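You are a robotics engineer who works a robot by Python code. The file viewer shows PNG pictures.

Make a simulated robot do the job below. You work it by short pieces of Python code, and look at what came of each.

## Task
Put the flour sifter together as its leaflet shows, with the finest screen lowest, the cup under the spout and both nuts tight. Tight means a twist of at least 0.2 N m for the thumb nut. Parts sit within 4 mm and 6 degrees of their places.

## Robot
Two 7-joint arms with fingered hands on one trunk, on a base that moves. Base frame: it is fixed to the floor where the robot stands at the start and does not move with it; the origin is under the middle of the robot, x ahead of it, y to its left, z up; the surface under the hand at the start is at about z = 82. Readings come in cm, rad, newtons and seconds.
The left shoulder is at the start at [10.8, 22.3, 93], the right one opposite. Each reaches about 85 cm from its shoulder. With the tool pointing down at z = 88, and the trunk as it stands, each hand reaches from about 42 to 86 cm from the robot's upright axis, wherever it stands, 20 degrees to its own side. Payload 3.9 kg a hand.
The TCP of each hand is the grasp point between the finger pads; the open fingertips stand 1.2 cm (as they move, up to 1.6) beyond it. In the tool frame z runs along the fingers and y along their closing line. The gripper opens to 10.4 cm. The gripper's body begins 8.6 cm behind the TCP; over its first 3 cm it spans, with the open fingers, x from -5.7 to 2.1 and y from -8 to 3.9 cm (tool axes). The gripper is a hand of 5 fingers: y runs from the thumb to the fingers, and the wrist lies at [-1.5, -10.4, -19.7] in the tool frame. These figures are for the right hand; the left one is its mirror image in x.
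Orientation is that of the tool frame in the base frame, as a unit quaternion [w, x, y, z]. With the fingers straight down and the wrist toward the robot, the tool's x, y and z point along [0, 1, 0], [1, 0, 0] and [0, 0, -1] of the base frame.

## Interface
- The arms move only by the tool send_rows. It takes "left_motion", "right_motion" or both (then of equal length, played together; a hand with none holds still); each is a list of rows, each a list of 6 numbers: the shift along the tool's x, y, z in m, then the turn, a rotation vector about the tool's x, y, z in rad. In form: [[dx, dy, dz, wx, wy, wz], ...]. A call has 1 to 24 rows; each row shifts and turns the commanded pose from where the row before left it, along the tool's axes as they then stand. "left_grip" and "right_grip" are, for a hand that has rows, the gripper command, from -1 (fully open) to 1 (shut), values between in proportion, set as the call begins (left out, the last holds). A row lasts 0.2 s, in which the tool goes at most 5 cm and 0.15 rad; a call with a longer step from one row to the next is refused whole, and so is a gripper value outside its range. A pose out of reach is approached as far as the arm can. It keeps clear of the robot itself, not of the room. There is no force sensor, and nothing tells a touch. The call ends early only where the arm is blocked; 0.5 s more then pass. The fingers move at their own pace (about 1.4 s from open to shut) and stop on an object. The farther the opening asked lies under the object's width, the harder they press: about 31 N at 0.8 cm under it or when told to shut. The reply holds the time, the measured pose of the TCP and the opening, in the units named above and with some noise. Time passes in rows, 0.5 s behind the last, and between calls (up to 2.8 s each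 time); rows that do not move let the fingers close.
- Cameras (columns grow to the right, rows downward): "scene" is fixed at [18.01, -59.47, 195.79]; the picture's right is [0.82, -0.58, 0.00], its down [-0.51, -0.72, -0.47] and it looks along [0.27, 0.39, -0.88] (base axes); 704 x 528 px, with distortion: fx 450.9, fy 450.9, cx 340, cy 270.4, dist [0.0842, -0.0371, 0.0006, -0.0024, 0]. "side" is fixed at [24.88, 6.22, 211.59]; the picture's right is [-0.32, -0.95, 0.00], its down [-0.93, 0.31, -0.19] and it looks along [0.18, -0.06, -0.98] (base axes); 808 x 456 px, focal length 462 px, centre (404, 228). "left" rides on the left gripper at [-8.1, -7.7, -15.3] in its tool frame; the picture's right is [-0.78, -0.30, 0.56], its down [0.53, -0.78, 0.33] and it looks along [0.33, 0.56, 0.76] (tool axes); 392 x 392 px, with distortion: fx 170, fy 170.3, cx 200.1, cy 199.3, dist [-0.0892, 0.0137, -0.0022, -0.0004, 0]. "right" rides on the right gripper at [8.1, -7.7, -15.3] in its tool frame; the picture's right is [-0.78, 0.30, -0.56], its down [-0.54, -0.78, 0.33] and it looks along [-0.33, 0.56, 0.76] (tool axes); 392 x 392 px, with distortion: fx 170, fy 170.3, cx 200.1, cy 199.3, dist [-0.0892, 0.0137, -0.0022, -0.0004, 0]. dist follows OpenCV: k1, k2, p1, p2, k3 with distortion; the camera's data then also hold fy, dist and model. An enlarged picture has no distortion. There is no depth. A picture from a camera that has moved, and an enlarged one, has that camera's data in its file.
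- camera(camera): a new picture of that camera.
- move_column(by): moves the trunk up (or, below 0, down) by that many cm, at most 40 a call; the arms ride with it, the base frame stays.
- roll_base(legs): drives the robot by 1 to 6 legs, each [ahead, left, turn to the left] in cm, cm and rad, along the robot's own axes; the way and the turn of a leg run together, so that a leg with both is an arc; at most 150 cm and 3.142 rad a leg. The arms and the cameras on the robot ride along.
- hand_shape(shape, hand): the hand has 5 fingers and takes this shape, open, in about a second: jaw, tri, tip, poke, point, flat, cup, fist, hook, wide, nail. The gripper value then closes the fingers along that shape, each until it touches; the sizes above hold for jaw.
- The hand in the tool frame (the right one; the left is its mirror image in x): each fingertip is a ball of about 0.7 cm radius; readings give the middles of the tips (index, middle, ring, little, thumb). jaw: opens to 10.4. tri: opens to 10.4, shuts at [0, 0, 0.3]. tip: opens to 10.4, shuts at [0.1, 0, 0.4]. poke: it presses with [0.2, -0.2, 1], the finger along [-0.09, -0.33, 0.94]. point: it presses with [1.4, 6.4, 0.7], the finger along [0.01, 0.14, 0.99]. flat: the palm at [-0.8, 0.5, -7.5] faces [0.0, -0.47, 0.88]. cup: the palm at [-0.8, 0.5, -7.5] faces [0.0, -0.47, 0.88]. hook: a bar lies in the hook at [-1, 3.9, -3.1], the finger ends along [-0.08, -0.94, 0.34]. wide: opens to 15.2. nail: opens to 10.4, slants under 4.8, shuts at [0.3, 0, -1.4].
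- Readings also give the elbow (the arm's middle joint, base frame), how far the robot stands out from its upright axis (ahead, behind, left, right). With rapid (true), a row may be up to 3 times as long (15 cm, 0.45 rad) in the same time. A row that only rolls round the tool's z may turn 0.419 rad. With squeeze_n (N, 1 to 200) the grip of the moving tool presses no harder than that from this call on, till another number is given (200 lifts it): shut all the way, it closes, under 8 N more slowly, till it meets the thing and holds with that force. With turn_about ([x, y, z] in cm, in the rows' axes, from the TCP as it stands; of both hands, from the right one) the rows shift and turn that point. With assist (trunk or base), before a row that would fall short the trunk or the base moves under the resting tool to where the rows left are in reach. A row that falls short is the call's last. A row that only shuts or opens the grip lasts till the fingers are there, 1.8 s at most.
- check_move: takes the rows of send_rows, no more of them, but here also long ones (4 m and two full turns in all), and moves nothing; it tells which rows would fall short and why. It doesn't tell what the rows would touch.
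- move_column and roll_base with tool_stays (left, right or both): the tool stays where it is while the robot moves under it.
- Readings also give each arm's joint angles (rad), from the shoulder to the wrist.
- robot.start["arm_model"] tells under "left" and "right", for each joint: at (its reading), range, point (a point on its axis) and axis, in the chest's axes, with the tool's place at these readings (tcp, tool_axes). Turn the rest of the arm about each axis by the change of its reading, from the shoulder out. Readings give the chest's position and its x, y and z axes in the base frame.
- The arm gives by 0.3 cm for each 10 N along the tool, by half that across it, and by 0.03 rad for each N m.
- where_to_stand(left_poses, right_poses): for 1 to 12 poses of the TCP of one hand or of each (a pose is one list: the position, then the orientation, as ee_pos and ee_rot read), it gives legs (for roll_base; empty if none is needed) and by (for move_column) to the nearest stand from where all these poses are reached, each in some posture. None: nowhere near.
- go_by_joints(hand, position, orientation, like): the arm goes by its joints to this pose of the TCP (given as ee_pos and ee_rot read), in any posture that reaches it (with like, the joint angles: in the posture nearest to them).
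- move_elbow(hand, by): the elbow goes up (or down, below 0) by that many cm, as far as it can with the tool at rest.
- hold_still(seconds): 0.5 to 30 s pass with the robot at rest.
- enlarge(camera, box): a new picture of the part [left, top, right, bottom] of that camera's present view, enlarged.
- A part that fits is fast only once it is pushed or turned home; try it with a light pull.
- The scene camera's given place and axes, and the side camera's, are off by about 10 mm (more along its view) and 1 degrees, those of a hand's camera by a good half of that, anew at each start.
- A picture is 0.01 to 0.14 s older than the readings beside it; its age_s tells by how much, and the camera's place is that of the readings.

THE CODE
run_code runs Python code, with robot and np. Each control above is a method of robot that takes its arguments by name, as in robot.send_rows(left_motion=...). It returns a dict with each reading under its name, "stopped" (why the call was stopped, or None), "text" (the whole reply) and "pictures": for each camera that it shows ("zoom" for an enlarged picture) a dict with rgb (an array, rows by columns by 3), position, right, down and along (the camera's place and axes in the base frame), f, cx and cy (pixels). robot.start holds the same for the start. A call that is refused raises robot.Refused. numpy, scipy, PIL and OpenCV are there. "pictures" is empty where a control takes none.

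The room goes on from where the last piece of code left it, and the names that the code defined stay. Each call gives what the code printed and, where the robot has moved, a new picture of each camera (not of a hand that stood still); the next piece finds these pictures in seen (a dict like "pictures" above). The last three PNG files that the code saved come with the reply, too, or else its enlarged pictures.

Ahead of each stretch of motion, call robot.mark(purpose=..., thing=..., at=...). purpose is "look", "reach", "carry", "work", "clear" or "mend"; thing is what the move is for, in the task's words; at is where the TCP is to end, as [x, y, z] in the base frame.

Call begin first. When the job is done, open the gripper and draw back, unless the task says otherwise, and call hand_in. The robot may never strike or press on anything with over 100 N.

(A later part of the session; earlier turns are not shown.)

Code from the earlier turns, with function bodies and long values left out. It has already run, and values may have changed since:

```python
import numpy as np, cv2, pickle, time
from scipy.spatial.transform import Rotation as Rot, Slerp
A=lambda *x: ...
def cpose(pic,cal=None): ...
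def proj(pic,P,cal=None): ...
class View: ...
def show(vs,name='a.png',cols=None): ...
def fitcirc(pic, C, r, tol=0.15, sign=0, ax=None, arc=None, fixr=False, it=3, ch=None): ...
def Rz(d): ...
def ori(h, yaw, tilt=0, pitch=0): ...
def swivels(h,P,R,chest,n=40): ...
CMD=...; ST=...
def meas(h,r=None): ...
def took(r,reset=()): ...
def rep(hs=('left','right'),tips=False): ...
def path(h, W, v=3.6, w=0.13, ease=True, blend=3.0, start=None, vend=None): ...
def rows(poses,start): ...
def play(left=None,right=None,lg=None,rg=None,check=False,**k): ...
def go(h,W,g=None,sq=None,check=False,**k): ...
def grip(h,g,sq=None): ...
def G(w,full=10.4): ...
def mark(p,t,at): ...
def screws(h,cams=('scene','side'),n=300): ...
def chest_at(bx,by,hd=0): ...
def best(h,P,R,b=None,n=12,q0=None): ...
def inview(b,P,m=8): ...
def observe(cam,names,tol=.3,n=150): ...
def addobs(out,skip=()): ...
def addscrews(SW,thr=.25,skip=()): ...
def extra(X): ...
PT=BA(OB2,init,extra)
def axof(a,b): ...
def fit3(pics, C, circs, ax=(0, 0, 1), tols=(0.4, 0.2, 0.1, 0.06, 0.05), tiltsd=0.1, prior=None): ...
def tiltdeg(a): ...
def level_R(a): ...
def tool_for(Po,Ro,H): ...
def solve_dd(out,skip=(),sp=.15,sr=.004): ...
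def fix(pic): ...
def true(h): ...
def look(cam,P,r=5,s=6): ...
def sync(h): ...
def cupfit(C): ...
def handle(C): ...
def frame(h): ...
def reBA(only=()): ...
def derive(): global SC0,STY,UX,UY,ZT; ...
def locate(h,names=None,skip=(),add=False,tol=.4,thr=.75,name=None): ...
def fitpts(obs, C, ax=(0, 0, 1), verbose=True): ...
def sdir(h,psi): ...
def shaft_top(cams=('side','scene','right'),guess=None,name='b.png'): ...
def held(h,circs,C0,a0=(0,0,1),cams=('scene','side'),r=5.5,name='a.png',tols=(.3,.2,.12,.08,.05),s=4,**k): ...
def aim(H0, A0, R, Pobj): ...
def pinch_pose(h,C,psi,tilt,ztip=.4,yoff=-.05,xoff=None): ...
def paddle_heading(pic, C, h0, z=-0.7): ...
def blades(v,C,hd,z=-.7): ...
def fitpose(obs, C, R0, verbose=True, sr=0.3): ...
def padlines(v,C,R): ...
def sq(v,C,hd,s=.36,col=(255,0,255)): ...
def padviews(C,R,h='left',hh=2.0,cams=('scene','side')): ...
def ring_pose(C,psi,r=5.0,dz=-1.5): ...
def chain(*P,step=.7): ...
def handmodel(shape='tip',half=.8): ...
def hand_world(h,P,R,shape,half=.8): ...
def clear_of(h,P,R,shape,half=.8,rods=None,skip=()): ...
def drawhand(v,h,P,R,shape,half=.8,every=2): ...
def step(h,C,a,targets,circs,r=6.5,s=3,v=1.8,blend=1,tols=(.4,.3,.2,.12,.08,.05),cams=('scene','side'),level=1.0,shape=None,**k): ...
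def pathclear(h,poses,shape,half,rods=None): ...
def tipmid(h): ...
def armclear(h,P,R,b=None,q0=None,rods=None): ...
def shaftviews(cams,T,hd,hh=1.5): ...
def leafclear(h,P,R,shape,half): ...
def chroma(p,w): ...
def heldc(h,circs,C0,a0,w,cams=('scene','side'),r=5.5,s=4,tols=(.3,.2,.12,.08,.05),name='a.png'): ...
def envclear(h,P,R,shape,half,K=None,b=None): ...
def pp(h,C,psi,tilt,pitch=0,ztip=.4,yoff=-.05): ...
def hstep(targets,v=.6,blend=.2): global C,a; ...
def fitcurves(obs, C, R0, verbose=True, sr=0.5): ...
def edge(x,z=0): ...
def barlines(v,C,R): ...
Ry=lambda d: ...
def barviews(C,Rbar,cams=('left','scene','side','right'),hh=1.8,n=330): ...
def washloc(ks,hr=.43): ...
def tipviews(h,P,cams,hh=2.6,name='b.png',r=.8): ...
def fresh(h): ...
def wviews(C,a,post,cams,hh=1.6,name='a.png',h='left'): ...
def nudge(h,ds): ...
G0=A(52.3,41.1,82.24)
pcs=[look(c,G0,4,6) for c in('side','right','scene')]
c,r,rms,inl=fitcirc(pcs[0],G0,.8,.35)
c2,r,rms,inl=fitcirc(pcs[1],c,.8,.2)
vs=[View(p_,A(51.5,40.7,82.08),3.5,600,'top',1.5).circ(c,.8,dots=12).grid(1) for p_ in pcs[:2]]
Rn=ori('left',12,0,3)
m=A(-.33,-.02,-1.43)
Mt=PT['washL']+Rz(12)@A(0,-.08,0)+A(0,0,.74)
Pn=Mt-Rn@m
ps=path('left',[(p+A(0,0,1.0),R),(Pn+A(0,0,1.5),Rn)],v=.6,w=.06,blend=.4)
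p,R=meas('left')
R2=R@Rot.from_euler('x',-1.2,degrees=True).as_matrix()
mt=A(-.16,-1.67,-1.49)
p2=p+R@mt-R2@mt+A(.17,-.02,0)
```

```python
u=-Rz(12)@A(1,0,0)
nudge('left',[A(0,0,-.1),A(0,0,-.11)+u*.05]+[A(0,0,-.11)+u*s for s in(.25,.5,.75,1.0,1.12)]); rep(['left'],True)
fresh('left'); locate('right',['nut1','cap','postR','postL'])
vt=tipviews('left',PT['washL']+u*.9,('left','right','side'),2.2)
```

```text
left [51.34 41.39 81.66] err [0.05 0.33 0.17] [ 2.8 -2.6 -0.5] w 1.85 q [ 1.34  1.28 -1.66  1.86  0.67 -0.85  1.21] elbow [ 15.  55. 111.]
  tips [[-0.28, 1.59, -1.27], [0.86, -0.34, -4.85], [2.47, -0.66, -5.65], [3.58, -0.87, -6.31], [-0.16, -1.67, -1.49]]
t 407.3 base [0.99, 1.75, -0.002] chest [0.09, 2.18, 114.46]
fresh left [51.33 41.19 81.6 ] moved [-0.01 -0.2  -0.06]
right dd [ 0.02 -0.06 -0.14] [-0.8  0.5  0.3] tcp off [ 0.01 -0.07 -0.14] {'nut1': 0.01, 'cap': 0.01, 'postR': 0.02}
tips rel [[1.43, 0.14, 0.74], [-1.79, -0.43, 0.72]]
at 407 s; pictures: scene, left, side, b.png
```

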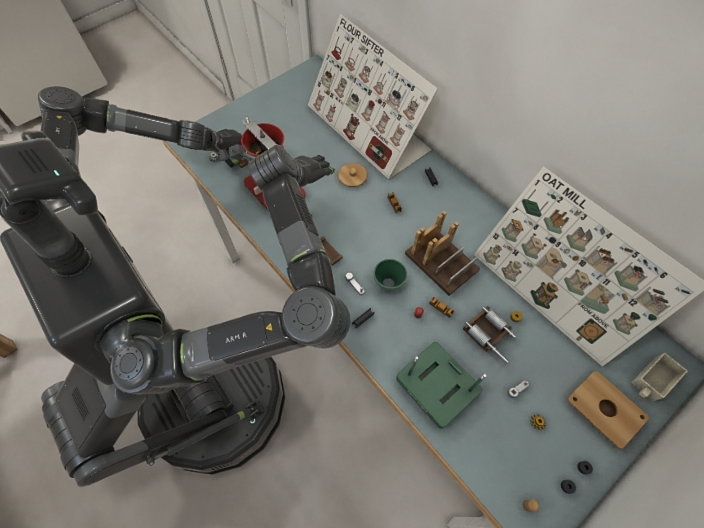

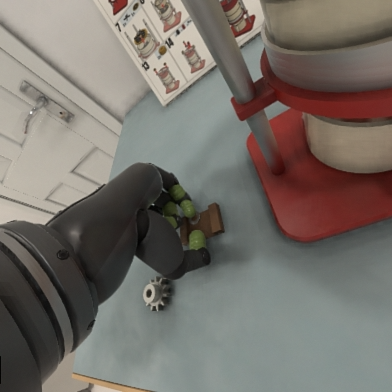

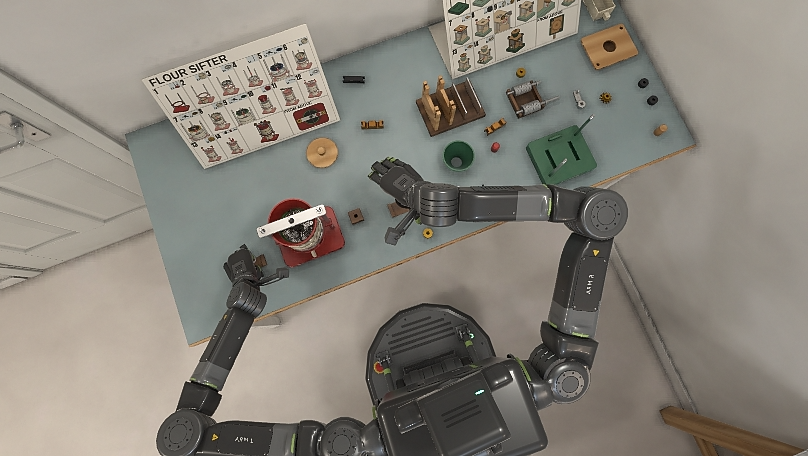

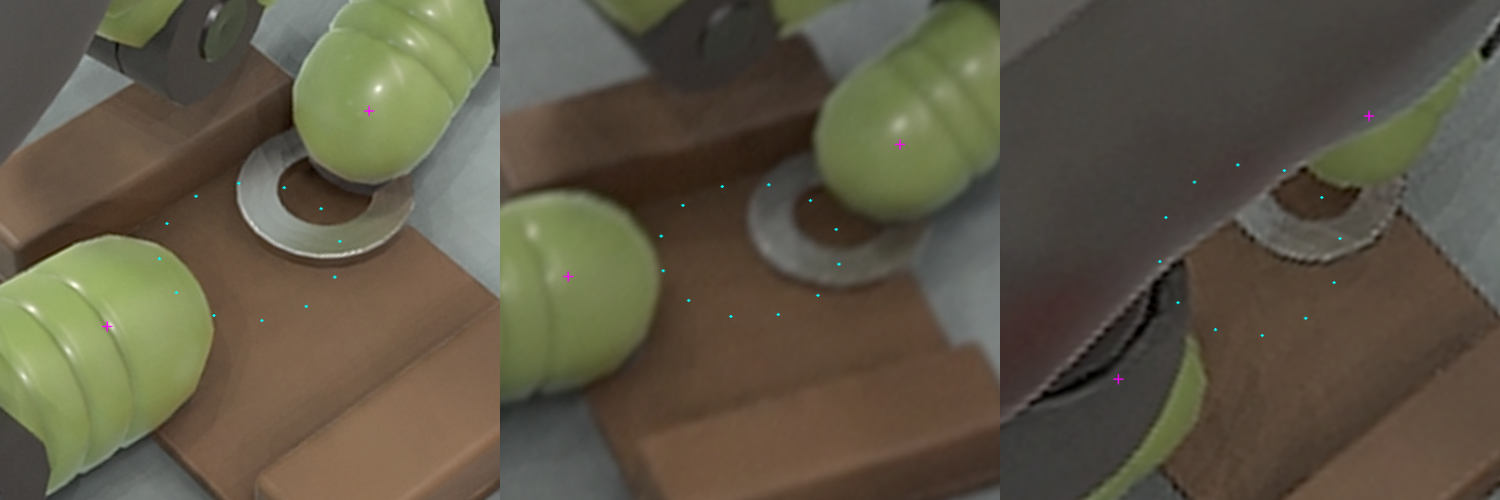

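```python
import inspect
h='left'
fresh(h); rep([h],True)
W=PT['washL']
vs=[View(look(c,W+A(-.8,0,0),4,6),W+A(-.8,0,0),3,600,'cam',1.4).circ(W,.8,dots=12) for c in ('left','right','side','scene')]
show(vs,'a.png',2)
print(ST['r']['text'])
```

```text
fresh left [51.33 41.19 81.6 ] moved [0. 0. 0.]
left [51.334 41.187 81.598] err [0.05 0.13 0.1 ] [ 1.2 -0.4  2.3] w 1.85 q [ 1.34  1.28 -1.66  1.86  0.67 -0.85  1.21] elbow [ 15.  55. 111.]
  tips [[-0.28, 1.59, -1.27], [0.86, -0.34, -4.85], [2.47, -0.66, -5.65], [3.58, -0.87, -6.31], [-0.16, -1.67, -1.49]]
t 407.3 base [0.99, 1.75, -0.002] chest [0.09, 2.18, 114.46]
time: 407.3
left_ee_pos: [51.34, 41.39, 81.66]
left_ee_rot: [0.025, 0.628, 0.777, 0.029]
left_width: 1.85
left_shape: nail
left_fingertips: [[-0.28, 1.59, -1.27], [0.86, -0.34, -4.85], [2.47, -0.66, -5.65], [3.58, -0.87, -6.31], [-0.16, -1.67, -1.49]]
left_joint angles: [1.342, 1.278, -1.656, 1.861, 0.67, -0.846, 1.208]
left_elbow: [14.78, 55.08, 110.67]
right_ee_pos: [49.88, -0.36, 108.91]
right_ee_rot: [-0.01, 0.54, 0.842, -0.001]
right_width: 13.58
right_shape: wide
right_fingertips: [[0.58, 7.41, -0.65], [-1.1, 7.5, -0.73], [-2.76, 7.47, -1.0], [-4.38, 7.11, -3.12], [-0.21, -7.46, -0.74]]
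right_joint angles: [2.0, 0.52, -1.559, 1.798, -1.702, 1.267, -2.222]
right_elbow: [31.48, -34.74, 124.54]
left joints allow a turn about the tool's z of: [0.524, -2.443]
trunk travel left (down, up): [-25.6, 13.5]
robot x, y, heading: [0.99, 1.75, -0.002]
stands out: [58.3, 38.9, 59.9, 42.7]
chest position: [0.09, 2.18, 114.46]
chest axes: [[0.9978, -0.001, -0.0658], [0.0009, 1.0, -0.0014], [0.0658, 0.0013, 0.9978]]
at 407 s; pictures: a.png
```

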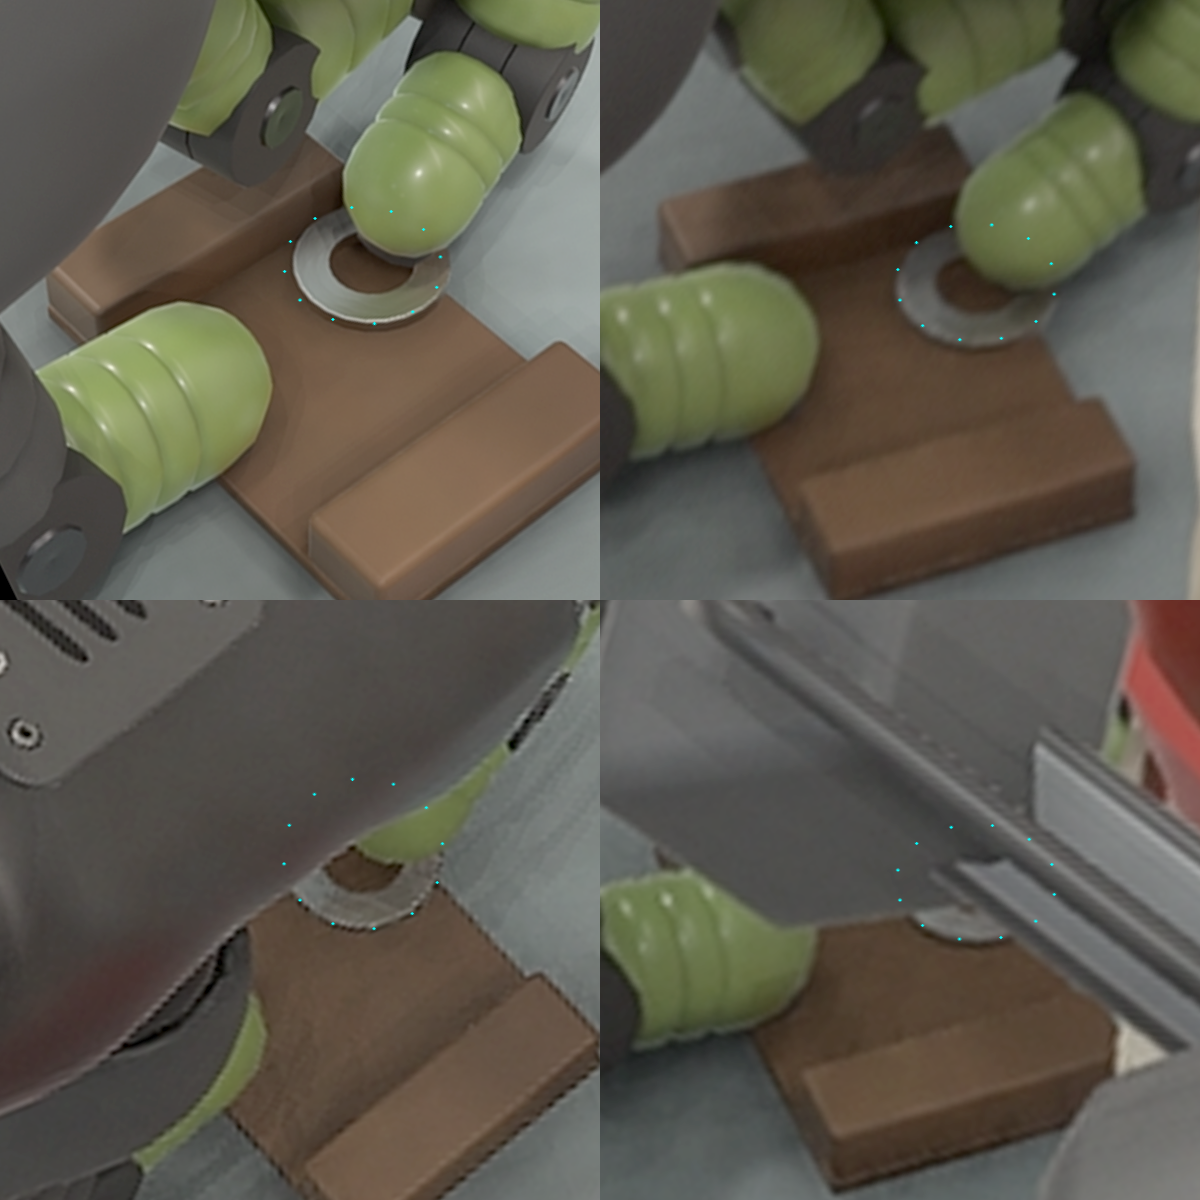

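```python
h='left'
try: locate('right')
except Exception as e: print(e)
pic=look('left',W,6,6)
c,r,rms,inl=fitcirc(pic,W,.8,.14,arc=[(90,300)]); print(c,r,rms,inl)
c2,r2,rms,inl=fitcirc(pic,W,.435,.14,arc=[(90,270)]); print(c2,r2,rms,inl)
solve_dd({'washL':(pic,proj(pic,c),.02)})
p,R=true(h); tp=p+A(ST['r'][h+'_fingertips'])[[0,4]]@R.T; print(p,tp)
vs=[View(look(c,W,4,6),W,1.3,700,'cam',1.6).circ(W,.8,dots=12).mark(tp) for c in ('left','right')]
show(vs,'a.png',2)
```

```text
right dd [ 0.02 -0.06 -0.14] [-0.7  0.6  0.3] tcp off [ 0.02 -0.07 -0.14] {'postR': 0.02, 'nut1': 0.01, 'cap': 0.01}
[52.387 41.244 82.24 ] 0.7991016659024169 0.002803779177314074 0.8873239436619719
[52.391 41.249 82.24 ] 0.433330786040008 0.0010124371525522357 1.0
left dd [-0.06  0.04 -0.01] [0.3 0.7 0.6] tcp off [-0.08  0.04 -0.01] {'washL': 0.0}
[51.255 41.231 81.586] [[52.772 41.28  82.97 ]
 [49.554 40.701 82.95 ]]
at 407 s; pictures: a.png
```

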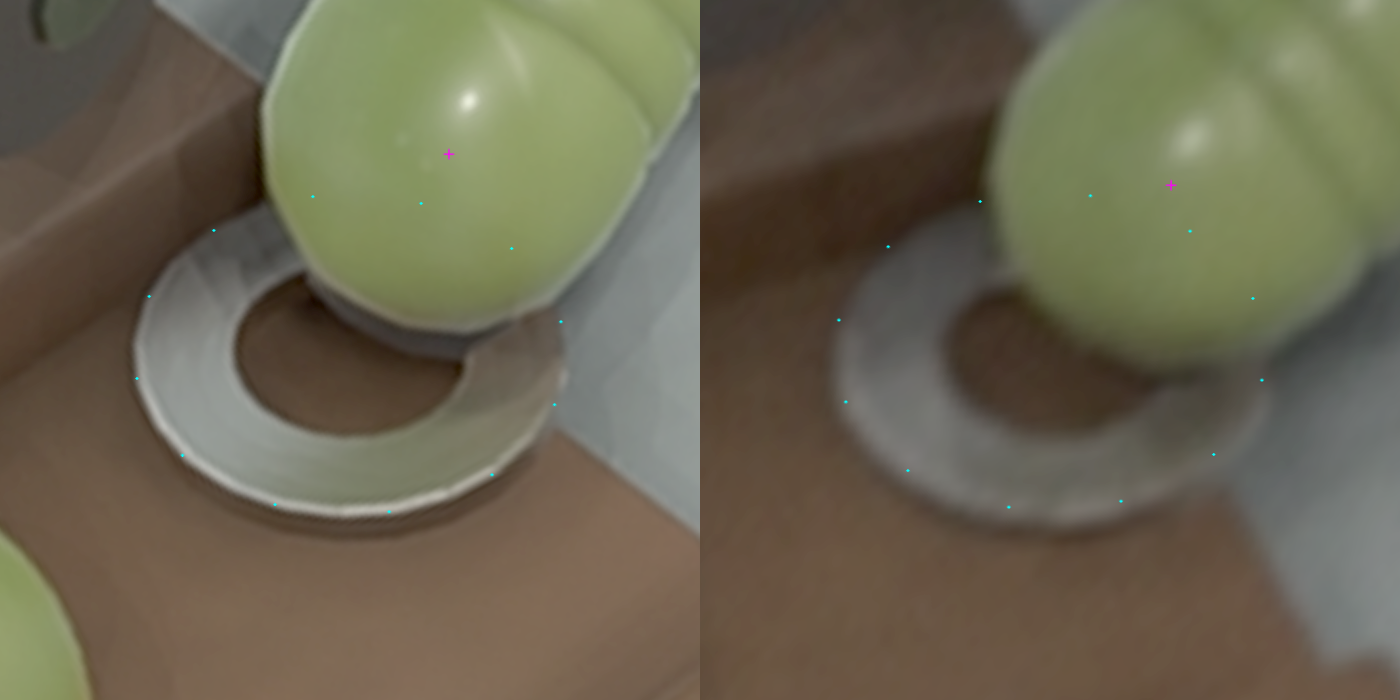

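```python
h='left'
p,R=true(h); T=sync(h)
print('washer in tool',R.T@(W-p))
R2=ori(h,12,0,3.0)
H=A(-.24,-.03,0); P2=W-R2@H; 
# height: thumb ball centre 0.13 lower than now
tb=A(ST['r'][h+'_fingertips'])[4]; zt=(p+R@tb)[2]-.13
P2[2]=zt-(R2@tb)[2]
print(p,P2, 'index ball',P2+R2@A(ST['r'][h+'_fingertips'])[0])
mark('mend','second washer',P2)
Pm=P2.copy(); Pm[2]=p[2]+.08
play(left=[T(.6*p+.4*Pm+A(0,0,.05),R),T(.15*p+.85*Pm,R2),T(Pm,R2),T(.5*(Pm+P2),R2),T(P2,R2)])
rep([h],True); fresh(h)
washloc(['washL']); p,R=true(h); print(p,'washer in tool',R.T@(W-p)); 
v=tipviews(h,W,('left','right'),1.8,'a.png')
```

```text
washer in tool [-0.177  1.076 -0.576]
[51.255 41.231 81.586] [52.279 41.521 81.419] index ball [53.826 41.563 82.771]
left [52.3  41.6  81.42] err [-0.06  0.12 -0.01] [ 0.8 -1.  -4.7] w 1.85 q [ 1.35  1.25 -1.65  1.8   0.73 -0.84  1.14] elbow [ 16.  55. 111.]
  tips [[-0.28, 1.59, -1.27], [0.86, -0.34, -4.85], [2.47, -0.66, -5.65], [3.58, -0.87, -6.31], [-0.16, -1.67, -1.49]]
t 408.6 base [0.99, 1.75, -0.002] chest [0.07, 2.18, 114.46]
fresh left [52.41 41.43 81.34] moved [ 0.11 -0.17 -0.08]
washL [ 0.099 -0.004  0.   ] 0.5797991690520945 0.475
Traceback (most recent call last):
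  File "code204", line 14, in <module>
    washloc(['washL']); p,R=true(h); print(p,'washer in tool',R.T@(W-p));
    ~~~~~~~^^^^^^^^^^^
  File "code176", line 8, in washloc
    solve_dd(dict(o))
    ~~~~~~~~^^^^^^^^^
IndexError: list index out of range
at 409 s; pictures: scene, left, side, 3828_zoom.png, 3829_zoom.png, 3830_zoom.png
```

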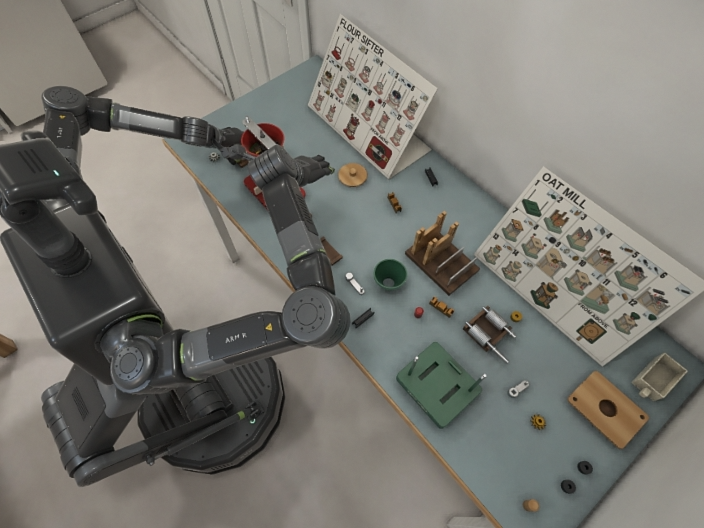

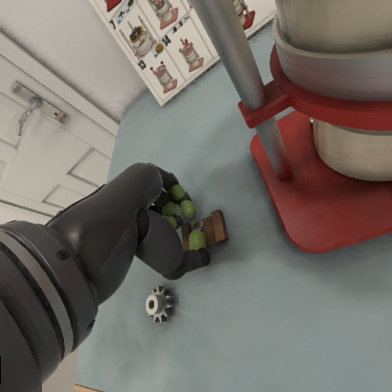

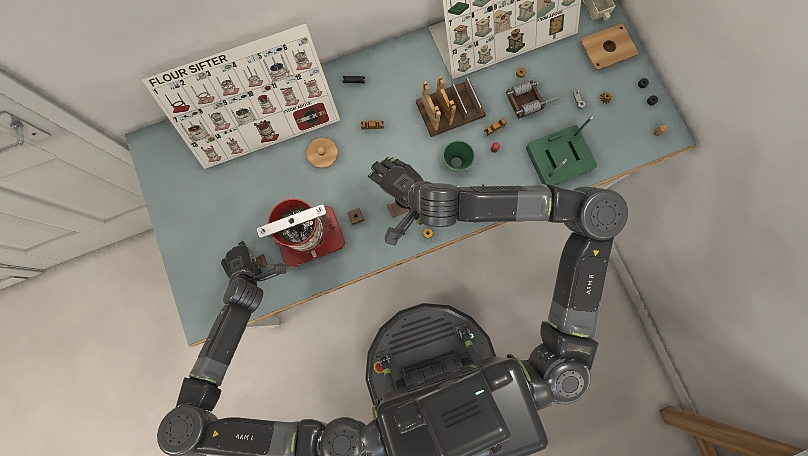

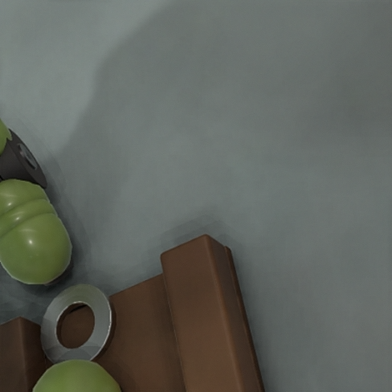

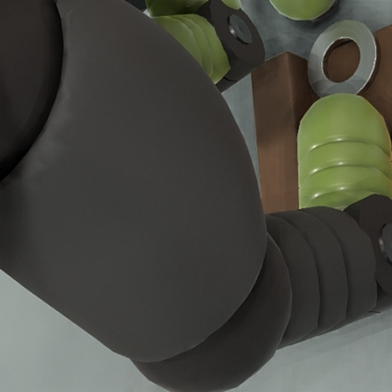

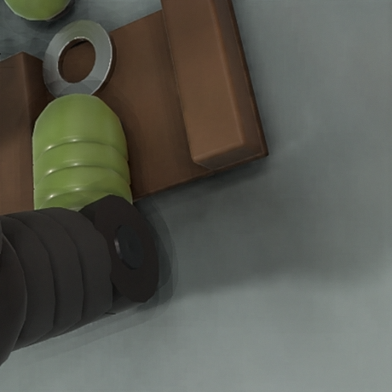

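```python
locate('right')
for c in ('left','right','side','scene'):
    pic=look(c,W,4,6)
    for r0 in (.8,.435):
        try: print(c,r0,fitcirc(pic,W,r0,.3))
        except Exception as e: print(e)
vs=[View(look(c,W,4,6),W,2.2,600,'cam',1.5).circ(W,.8,dots=12) for c in ('left','right','side','scene')]
show(vs,'a.png',2)
```

```text
right dd [ 0.01 -0.05 -0.15] [-0.8  0.5  0.2] tcp off [ 0.01 -0.06 -0.15] {'postR': 0.0, 'nut1': 0.01, 'cap': 0.01}
left 0.8 (array([52.434, 41.056, 82.24 ]), np.float64(0.790639744554244), 0.006230233026266308, 0.7833333333333333)
left 0.435 (array([52.435, 41.057, 82.24 ]), np.float64(0.427266795352694), 0.0032486791163727764, 1.0)
right 0.8 (array([52.318, 41.231, 82.24 ]), np.float64(0.803895906966236), 0.010343488456892555, 0.8416666666666667)
right 0.435 (array([52.32 , 41.235, 82.24 ]), np.float64(0.4121811499362773), 0.007603502501340335, 1.0)
side 0.8 (array([52.171, 41.172, 82.24 ]), np.float64(0.6093397475370399), 0.016579458705199356, 0.48333333333333334)
side 0.435 (array([52.323, 41.304, 82.24 ]), np.float64(0.4320579006033033), 0.0077045267642922586, 0.8583333333333333)
scene 0.8 (array([52.312, 41.273, 82.24 ]), np.float64(0.7782059440664106), 0.01141573604483008, 0.35833333333333334)
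scene 0.435 (array([52.241, 41.049, 82.24 ]), np.float64(0.5565216574861397), 0.01582939130633068, 0.39166666666666666)
at 409 s; pictures: a.png
```

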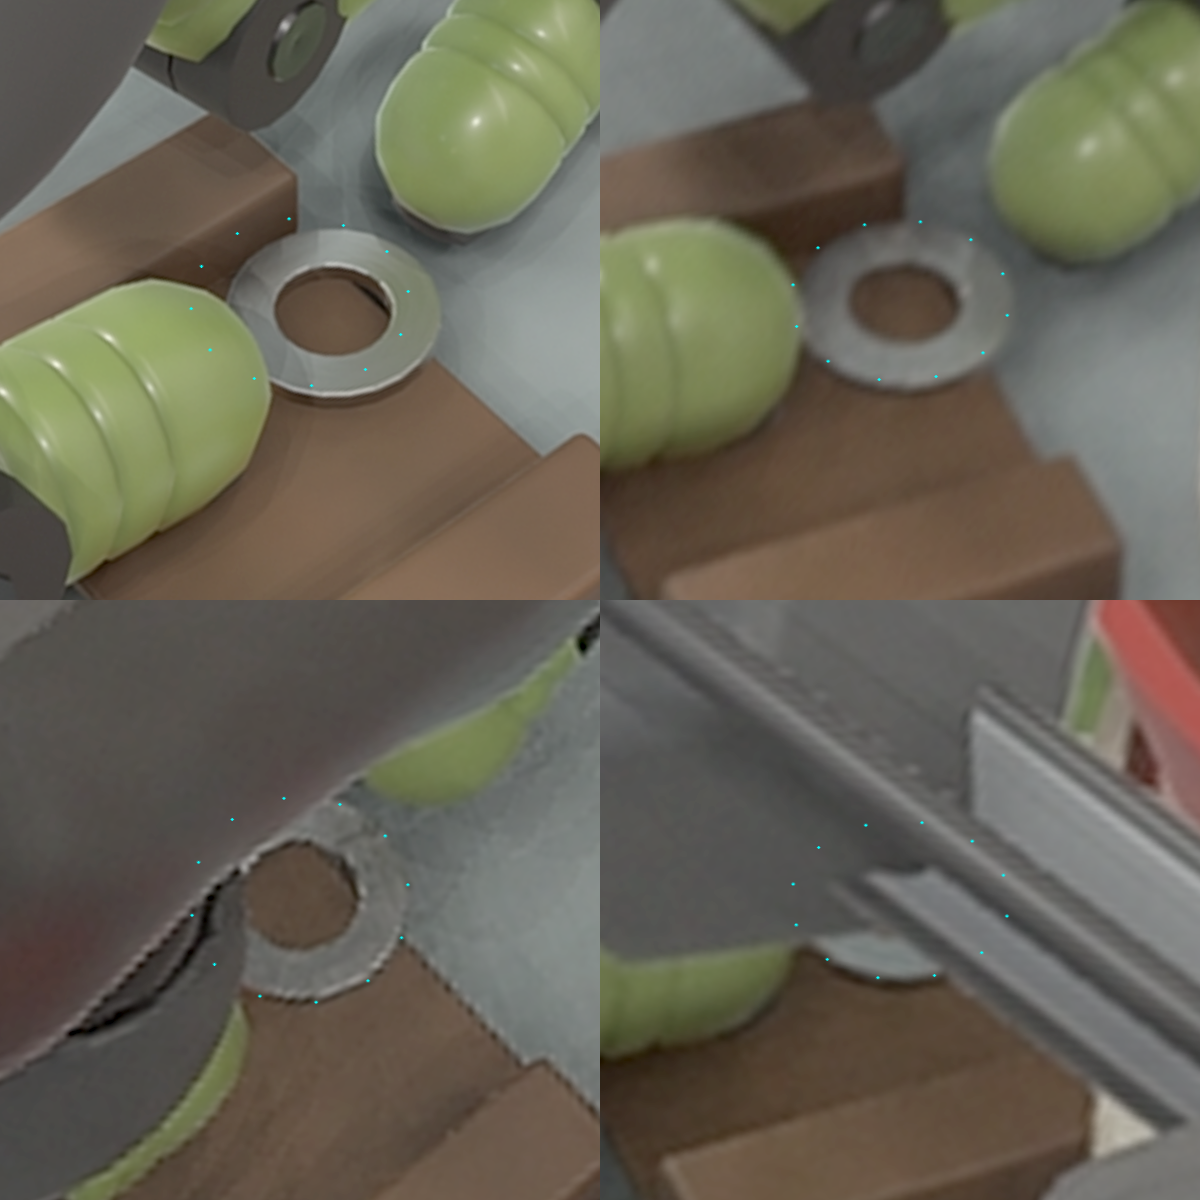

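```python
h='left'
def wloc(W,tol=.3):
    pic=look('left',W,4,6); pic.pop('dd',None)
    c,r,rms,inl=fitcirc(pic,W,.435,tol); c1,r1,rms1,inl1=fitcirc(pic,c,.8,.06)
    p,R=meas('left'); cp=cpose(pic)[0]
    k=.8/r1
    Wt=R.T@(cp+(c-cp)*k-p)
    print('r',round(r,4),round(r1,4),inl,round(inl1,2),'washer in tool by size',np.round(Wt,2),' by plane',np.round(R.T@(c-p),2))
    return Wt
wloc(W)
t0=A(ST['r'][h+'_fingertips'])[[0,4]]
for i in range(3):
    p,R=CMD[h]; play(left=[(p+A(0,0,-.1),R)])
    t1=A(ST['r'][h+'_fingertips'])[[0,4]]; print(meas(h)[0],(t1-t0).tolist())
    if np.abs(t1-t0).max()>.015: break
rep([h],True); fresh(h); wloc(W)
```

```text
r 0.4272 0.791 1.0 0.78 washer in tool by size [-0.28  0.09 -0.73]  by plane [-0.37 -0.   -0.9 ]
[52.28 41.6  81.39] [[0.0, 0.0, 0.0], [-0.010000000000000009, 0.04999999999999982, -0.09000000000000008]]
left [52.28 41.6  81.39] err [-0.08  0.12  0.06] [-0.5 -2.5 -4.7] w 1.86 q [ 1.35  1.25 -1.66  1.8   0.73 -0.84  1.14] elbow [ 16.  55. 111.]
  tips [[-0.28, 1.59, -1.27], [0.86, -0.34, -4.85], [2.47, -0.66, -5.65], [3.58, -0.87, -6.31], [-0.17, -1.62, -1.58]]
t 409.0 base [0.99, 1.75, -0.002] chest [0.07, 2.17, 114.46]
fresh left [52.38 41.42 81.31] moved [ 0.1  -0.18 -0.08]
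r 0.427 0.79 1.0 0.82 washer in tool by size [-0.25  0.1  -0.74]  by plane [-0.35 -0.   -0.93]
at 409 s; pictures: scene, side, 3870_zoom.png, 3871_zoom.png, 3872_zoom.png
```

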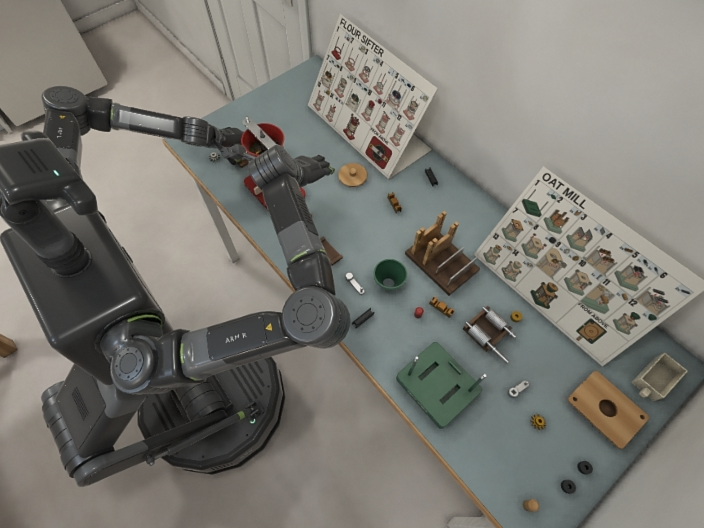

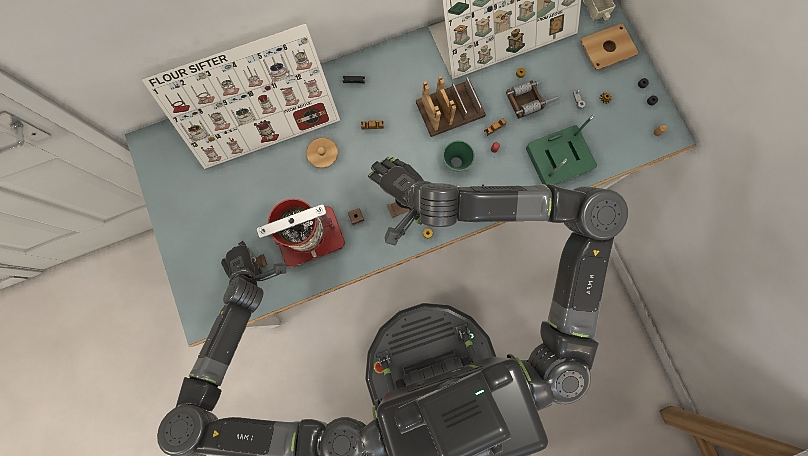

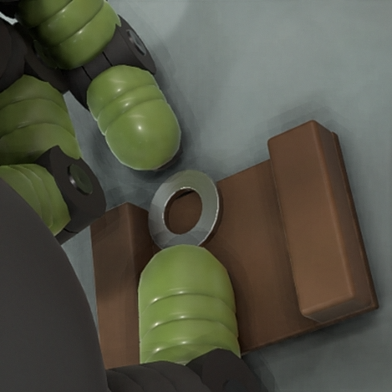

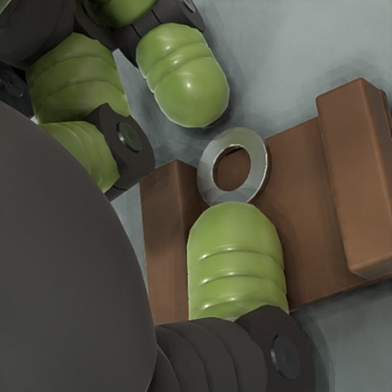

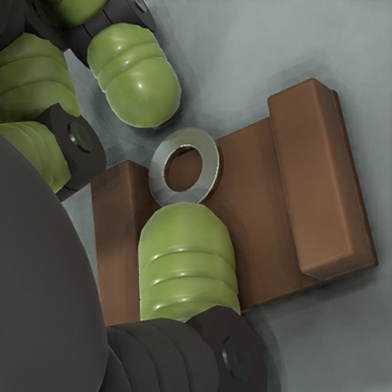

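```python
h='left'; d=-Rz(12)@A(1,0,0)
p,R=CMD[h]
mark('mend','second washer',p+d*1.05)
play(left=[(p+d*.15,R),(p+d*.32+A(0,0,.03),R),(p+d*.5+A(0,0,.08),R),(p+d*.7+A(0,0,.1),R)])
rep([h],True); fresh(h)
locate('right')
for c in ('right','side'):
    pic=look(c,W,4,6); print(c,fitcirc(pic,W+d*.4,.435,.35))
vs=[View(look(c,W,4,6),W+d*.5,2.2,600,'cam',1.5).circ(W,.8,dots=12) for c in ('left','right','side')]
show(vs,'a.png')
```

```text
left [51.68 41.43 81.53] err [0.01 0.1  0.1 ] [ 0.5  1.8 -4.7] w 1.85 q [ 1.35  1.26 -1.65  1.83  0.72 -0.85  1.16] elbow [ 15.  55. 111.]
  tips [[-0.28, 1.59, -1.27], [0.86, -0.34, -4.85], [2.47, -0.66, -5.65], [3.58, -0.87, -6.31], [-0.32, -1.68, -1.53]]
t 410.3 base [0.99, 1.75, -0.002] chest [0.08, 2.16, 114.46]
fresh left [51.63 41.45 81.42] moved [-0.05  0.02 -0.11]
right dd [ 0.02 -0.06 -0.15] [-0.8  0.6  0.2] tcp off [ 0.01 -0.07 -0.15] {'postR': 0.0, 'nut1': 0.01, 'cap': 0.01}
right (array([51.934, 41.081, 82.24 ]), np.float64(0.41487953340283373), 0.007219951845085416, 1.0)
side (array([51.933, 41.146, 82.24 ]), np.float64(0.4361748872553287), 0.009402927389002459, 1.0)
at 410 s; pictures: scene, left, side, a.png
```

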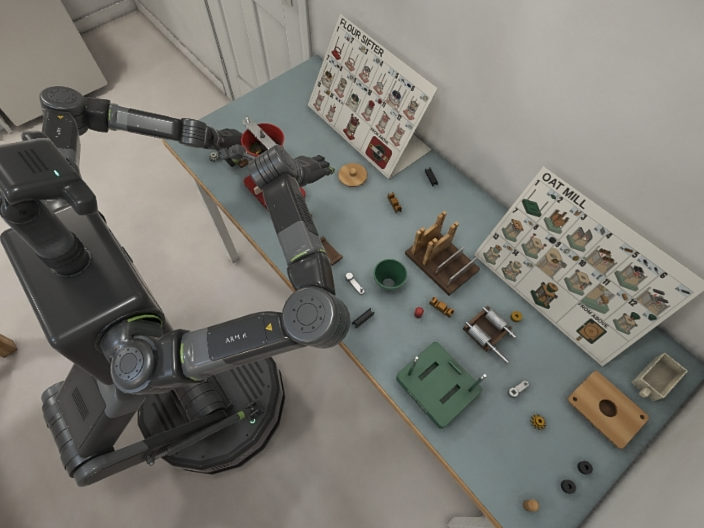

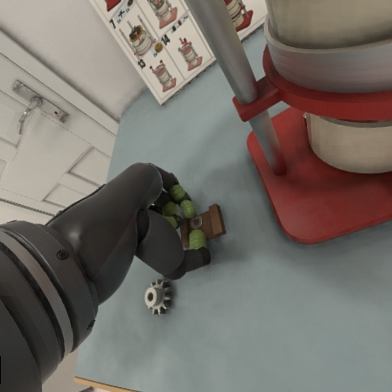

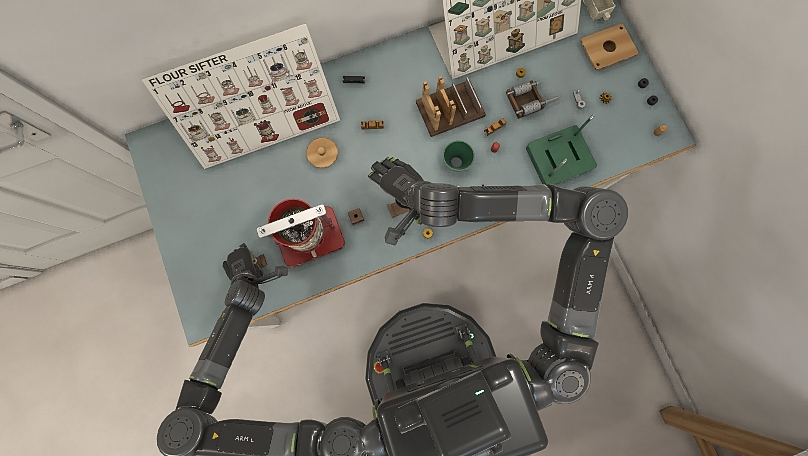

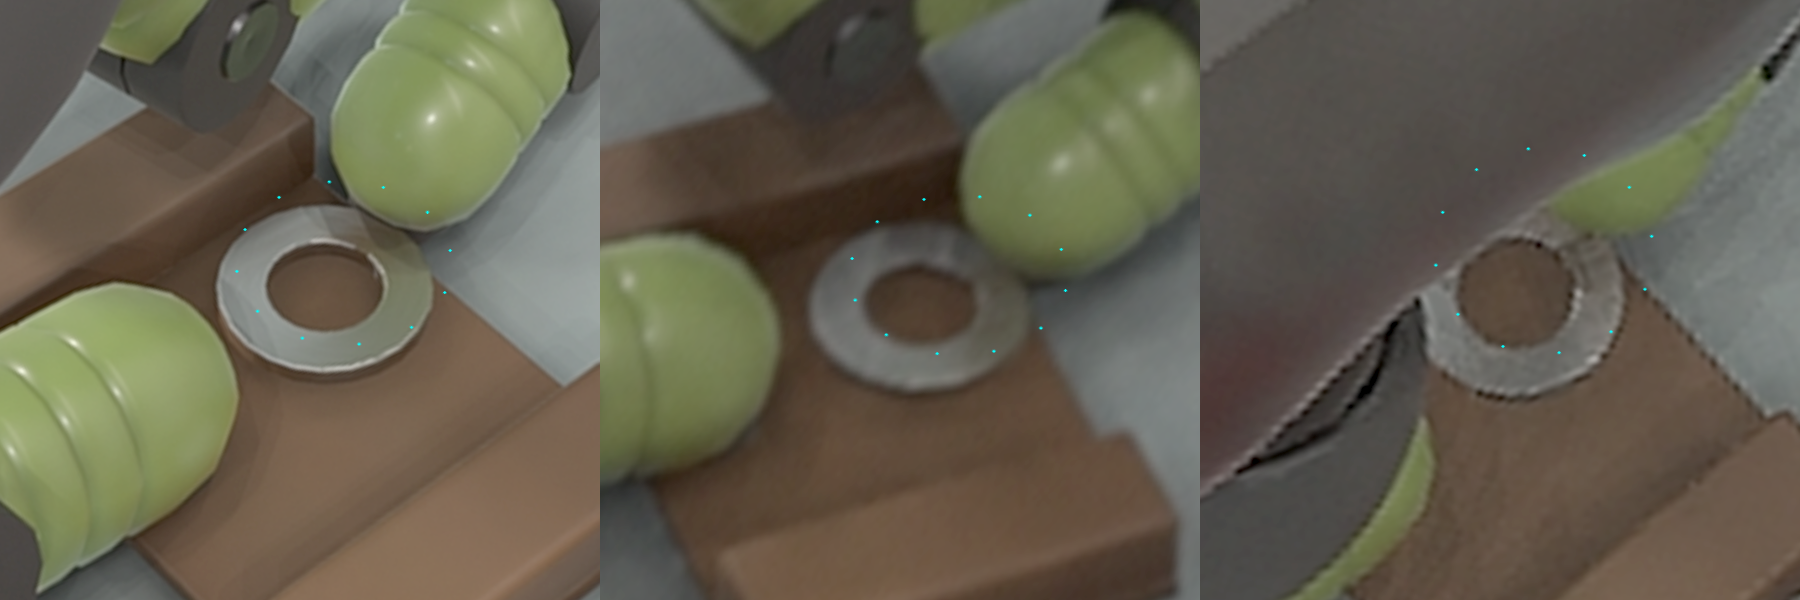

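```python
h='left'
p,R=CMD[h]
play(left=[(p+d*.15,R),(p+d*.33,R),(p+d*.5,R),(p+d*.62,R)])
rep([h],True); fresh(h)
locate('right')
for c in ('right','side'):
    pic=look(c,W,4,6); print(c,fitcirc(pic,A(51.92,41.13,82.24)+d*.5,.435,.35))
vs=[View(look(c,W,4,6),W+d*1.0,2.2,600,'cam',1.5).circ(A(51.92,41.13,82.24),.8,dots=12) for c in ('left','right','side')]
show(vs,'a.png')
```

```text
left [50.96 41.31 81.56] err [-0.11  0.11  0.13] [ 0.5  1.8 -4.7] w 1.81 q [ 1.34  1.28 -1.65  1.86  0.71 -0.85  1.17] elbow [ 15.  55. 111.]
  tips [[-0.28, 1.59, -1.27], [0.86, -0.34, -4.85], [2.47, -0.66, -5.65], [3.58, -0.87, -6.31], [-0.22, -1.7, -1.39]]
t 411.4 base [0.99, 1.75, -0.002] chest [0.07, 2.16, 114.46]
fresh left [51.09 41.25 81.4 ] moved [ 0.13 -0.06 -0.16]
right dd [ 0.02 -0.06 -0.14] [-0.8  0.5  0.2] tcp off [ 0.01 -0.07 -0.14] {'postR': 0.02, 'nut1': 0.01, 'cap': 0.01}
right (array([51.424, 40.927, 82.24 ]), np.float64(0.4180362163668075), 0.008369715024050622, 1.0)
side (array([51.424, 40.983, 82.24 ]), np.float64(0.43578909266496374), 0.006726459720221116, 1.0)
at 412 s; pictures: scene, left, side, a.png
```

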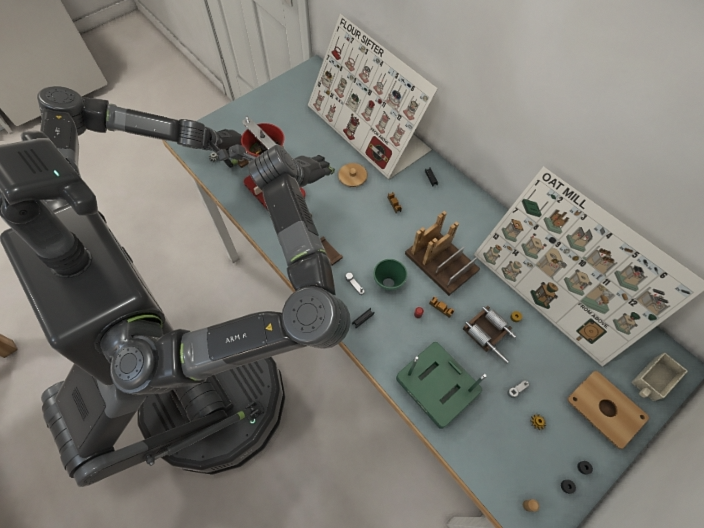

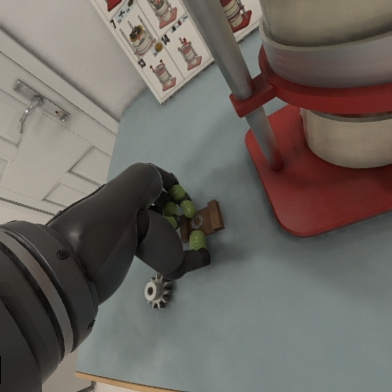

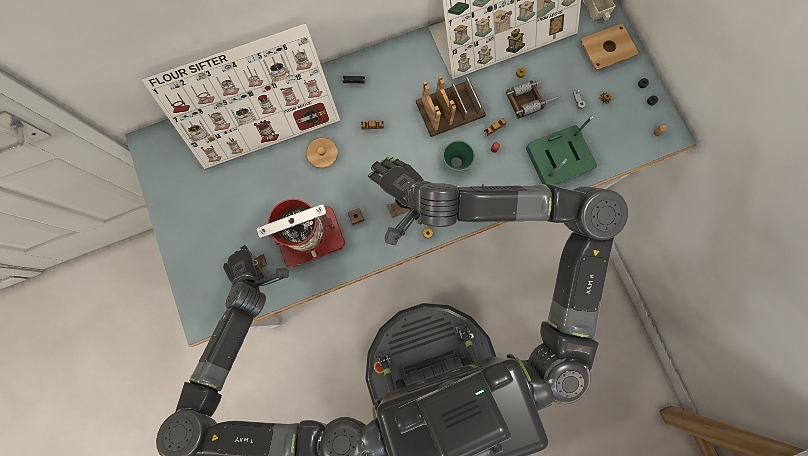

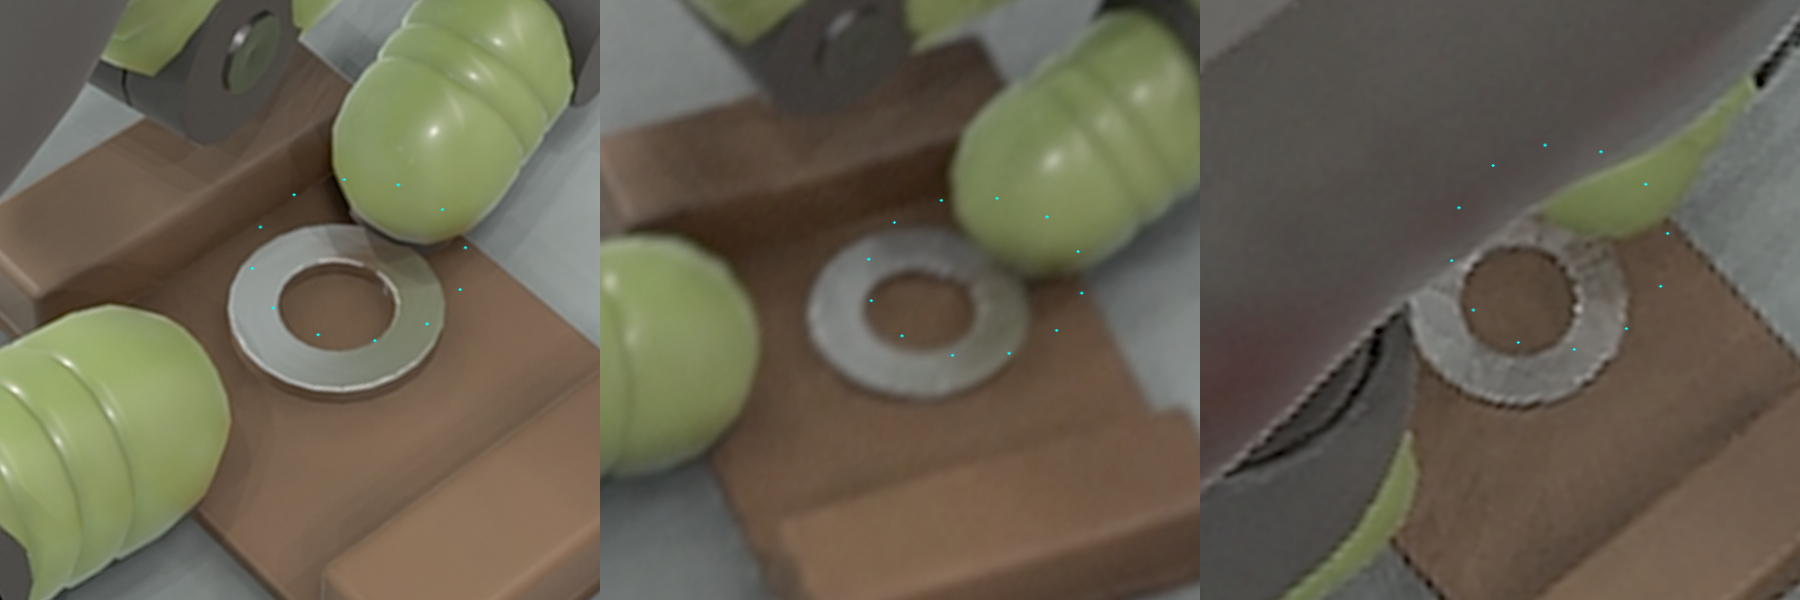

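```python
h='left'; W=A(51.41,40.96,82.24); PT['washL']=W.copy()
Wt=wloc(W)
p,R=meas(h); pic=look('left',W,4,6); pic.pop('dd',None)
c,r,rms,inl=fitcirc(pic,W,.435,.3); cp=cpose(pic)[0]
a=R.T@(cp-p); b=R.T@(c-p)
for y in (.2,.245,.3):
    s=(y-a[1])/(b[1]-a[1]); print(y,a+s*(b-a))
for z in (-.55,-.6,-.65,-.7):
    s=(z-a[2])/(b[2]-a[2]); print(z,a+s*(b-a))
print(tiltdeg(-R[:,2]), np.degrees(np.arcsin(R[2,1])))
```

```text
r 0.4285 0.7941 1.0 0.94 washer in tool by size [-0.41  0.43 -0.71]  by plane [-0.47  0.36 -0.82]
0.2 [-0.613  0.2   -1.109]
0.245 [-0.572  0.245 -1.031]
0.3 [-0.523  0.3   -0.935]
-0.55 [-0.324  0.52  -0.55 ]
-0.6 [-0.35   0.492 -0.6  ]
-0.65 [-0.376  0.463 -0.65 ]
-0.7 [-0.402  0.435 -0.7  ]
[-2.89 -0.75] 2.9839949369750585
at 412 s; pictures: 3931_zoom.png, 3932_zoom.png, 3933_zoom.png
```

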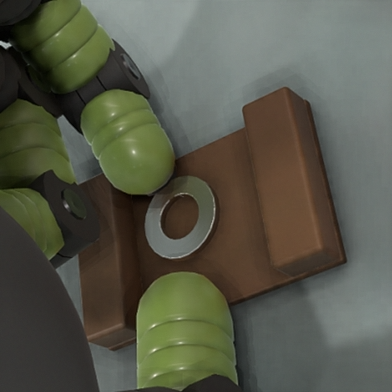

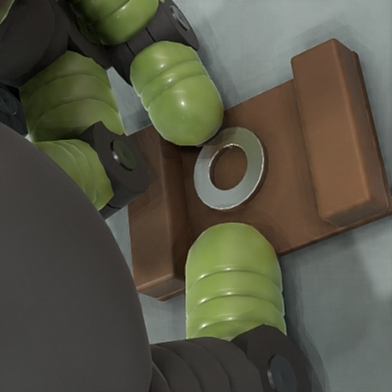

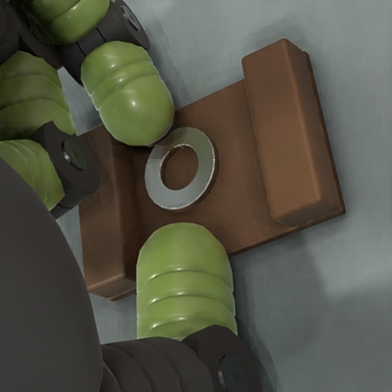

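```python
h='left'
p,R=CMD[h]; H=A(-.37,.46,-.63); Wc=p+R@H       # washer in command coordinates
R2=R@Rot.from_euler('x',2.5,degrees=True).as_matrix(); print('pitch',np.degrees(np.arcsin(R2[2,1])))
H2=A(-.27,-.03,-.70); P2=Wc-R2@H2; print(p,P2)
mark('reach','second washer',P2)
up=A(0,0,.33)
play(left=[(p+A(0,0,.2),R),(.6*p+.4*P2+up,R2),(P2+up,R2),(P2+up*.8,R2),(P2+up*.35,R2),(P2,R2)],lg=G(1.35),squeeze_n=5)
rep([h],True); fresh(h); Wt=wloc(W)
locate('right')
vs=[View(look(c,W,4,6),W,2.2,600,'cam',1.5).circ(W,.8,dots=12) for c in ('left','right','side')]
show(vs,'a.png')
```

```text
pitch 0.5338967488669651
[51.067 41.203 81.431] [51.54  41.201 81.385]
left [51.55 41.39 81.66] err [0.01 0.19 0.27] [ 1.9  3.9 -6.2] w 1.3 q [ 1.36  1.25 -1.65  1.81  0.8  -0.87  1.09] elbow [ 16.  55. 111.]
  tips [[-0.28, 1.49, -1.3], [0.86, -0.34, -4.85], [2.47, -0.66, -5.65], [3.66, -0.85, -6.17], [-0.23, -1.41, -1.51]]
t 412.9 base [0.99, 1.75, -0.002] chest [0.08, 2.17, 114.46]
fresh left [51.49 41.07 81.45] moved [-0.06 -0.32 -0.21]
r 0.7962 0.7963 0.675 0.67 washer in tool by size [-0.37 -0.26 -0.72]  by plane [-0.4  -0.3  -0.79]
right dd [ 0.02 -0.05 -0.15] [-0.7  0.6  0.3] tcp off [ 0.01 -0.06 -0.15] {'postR': 0.0, 'nut1': 0.01, 'cap': 0.01}
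at 413 s; pictures: scene, left, side, a.png
```

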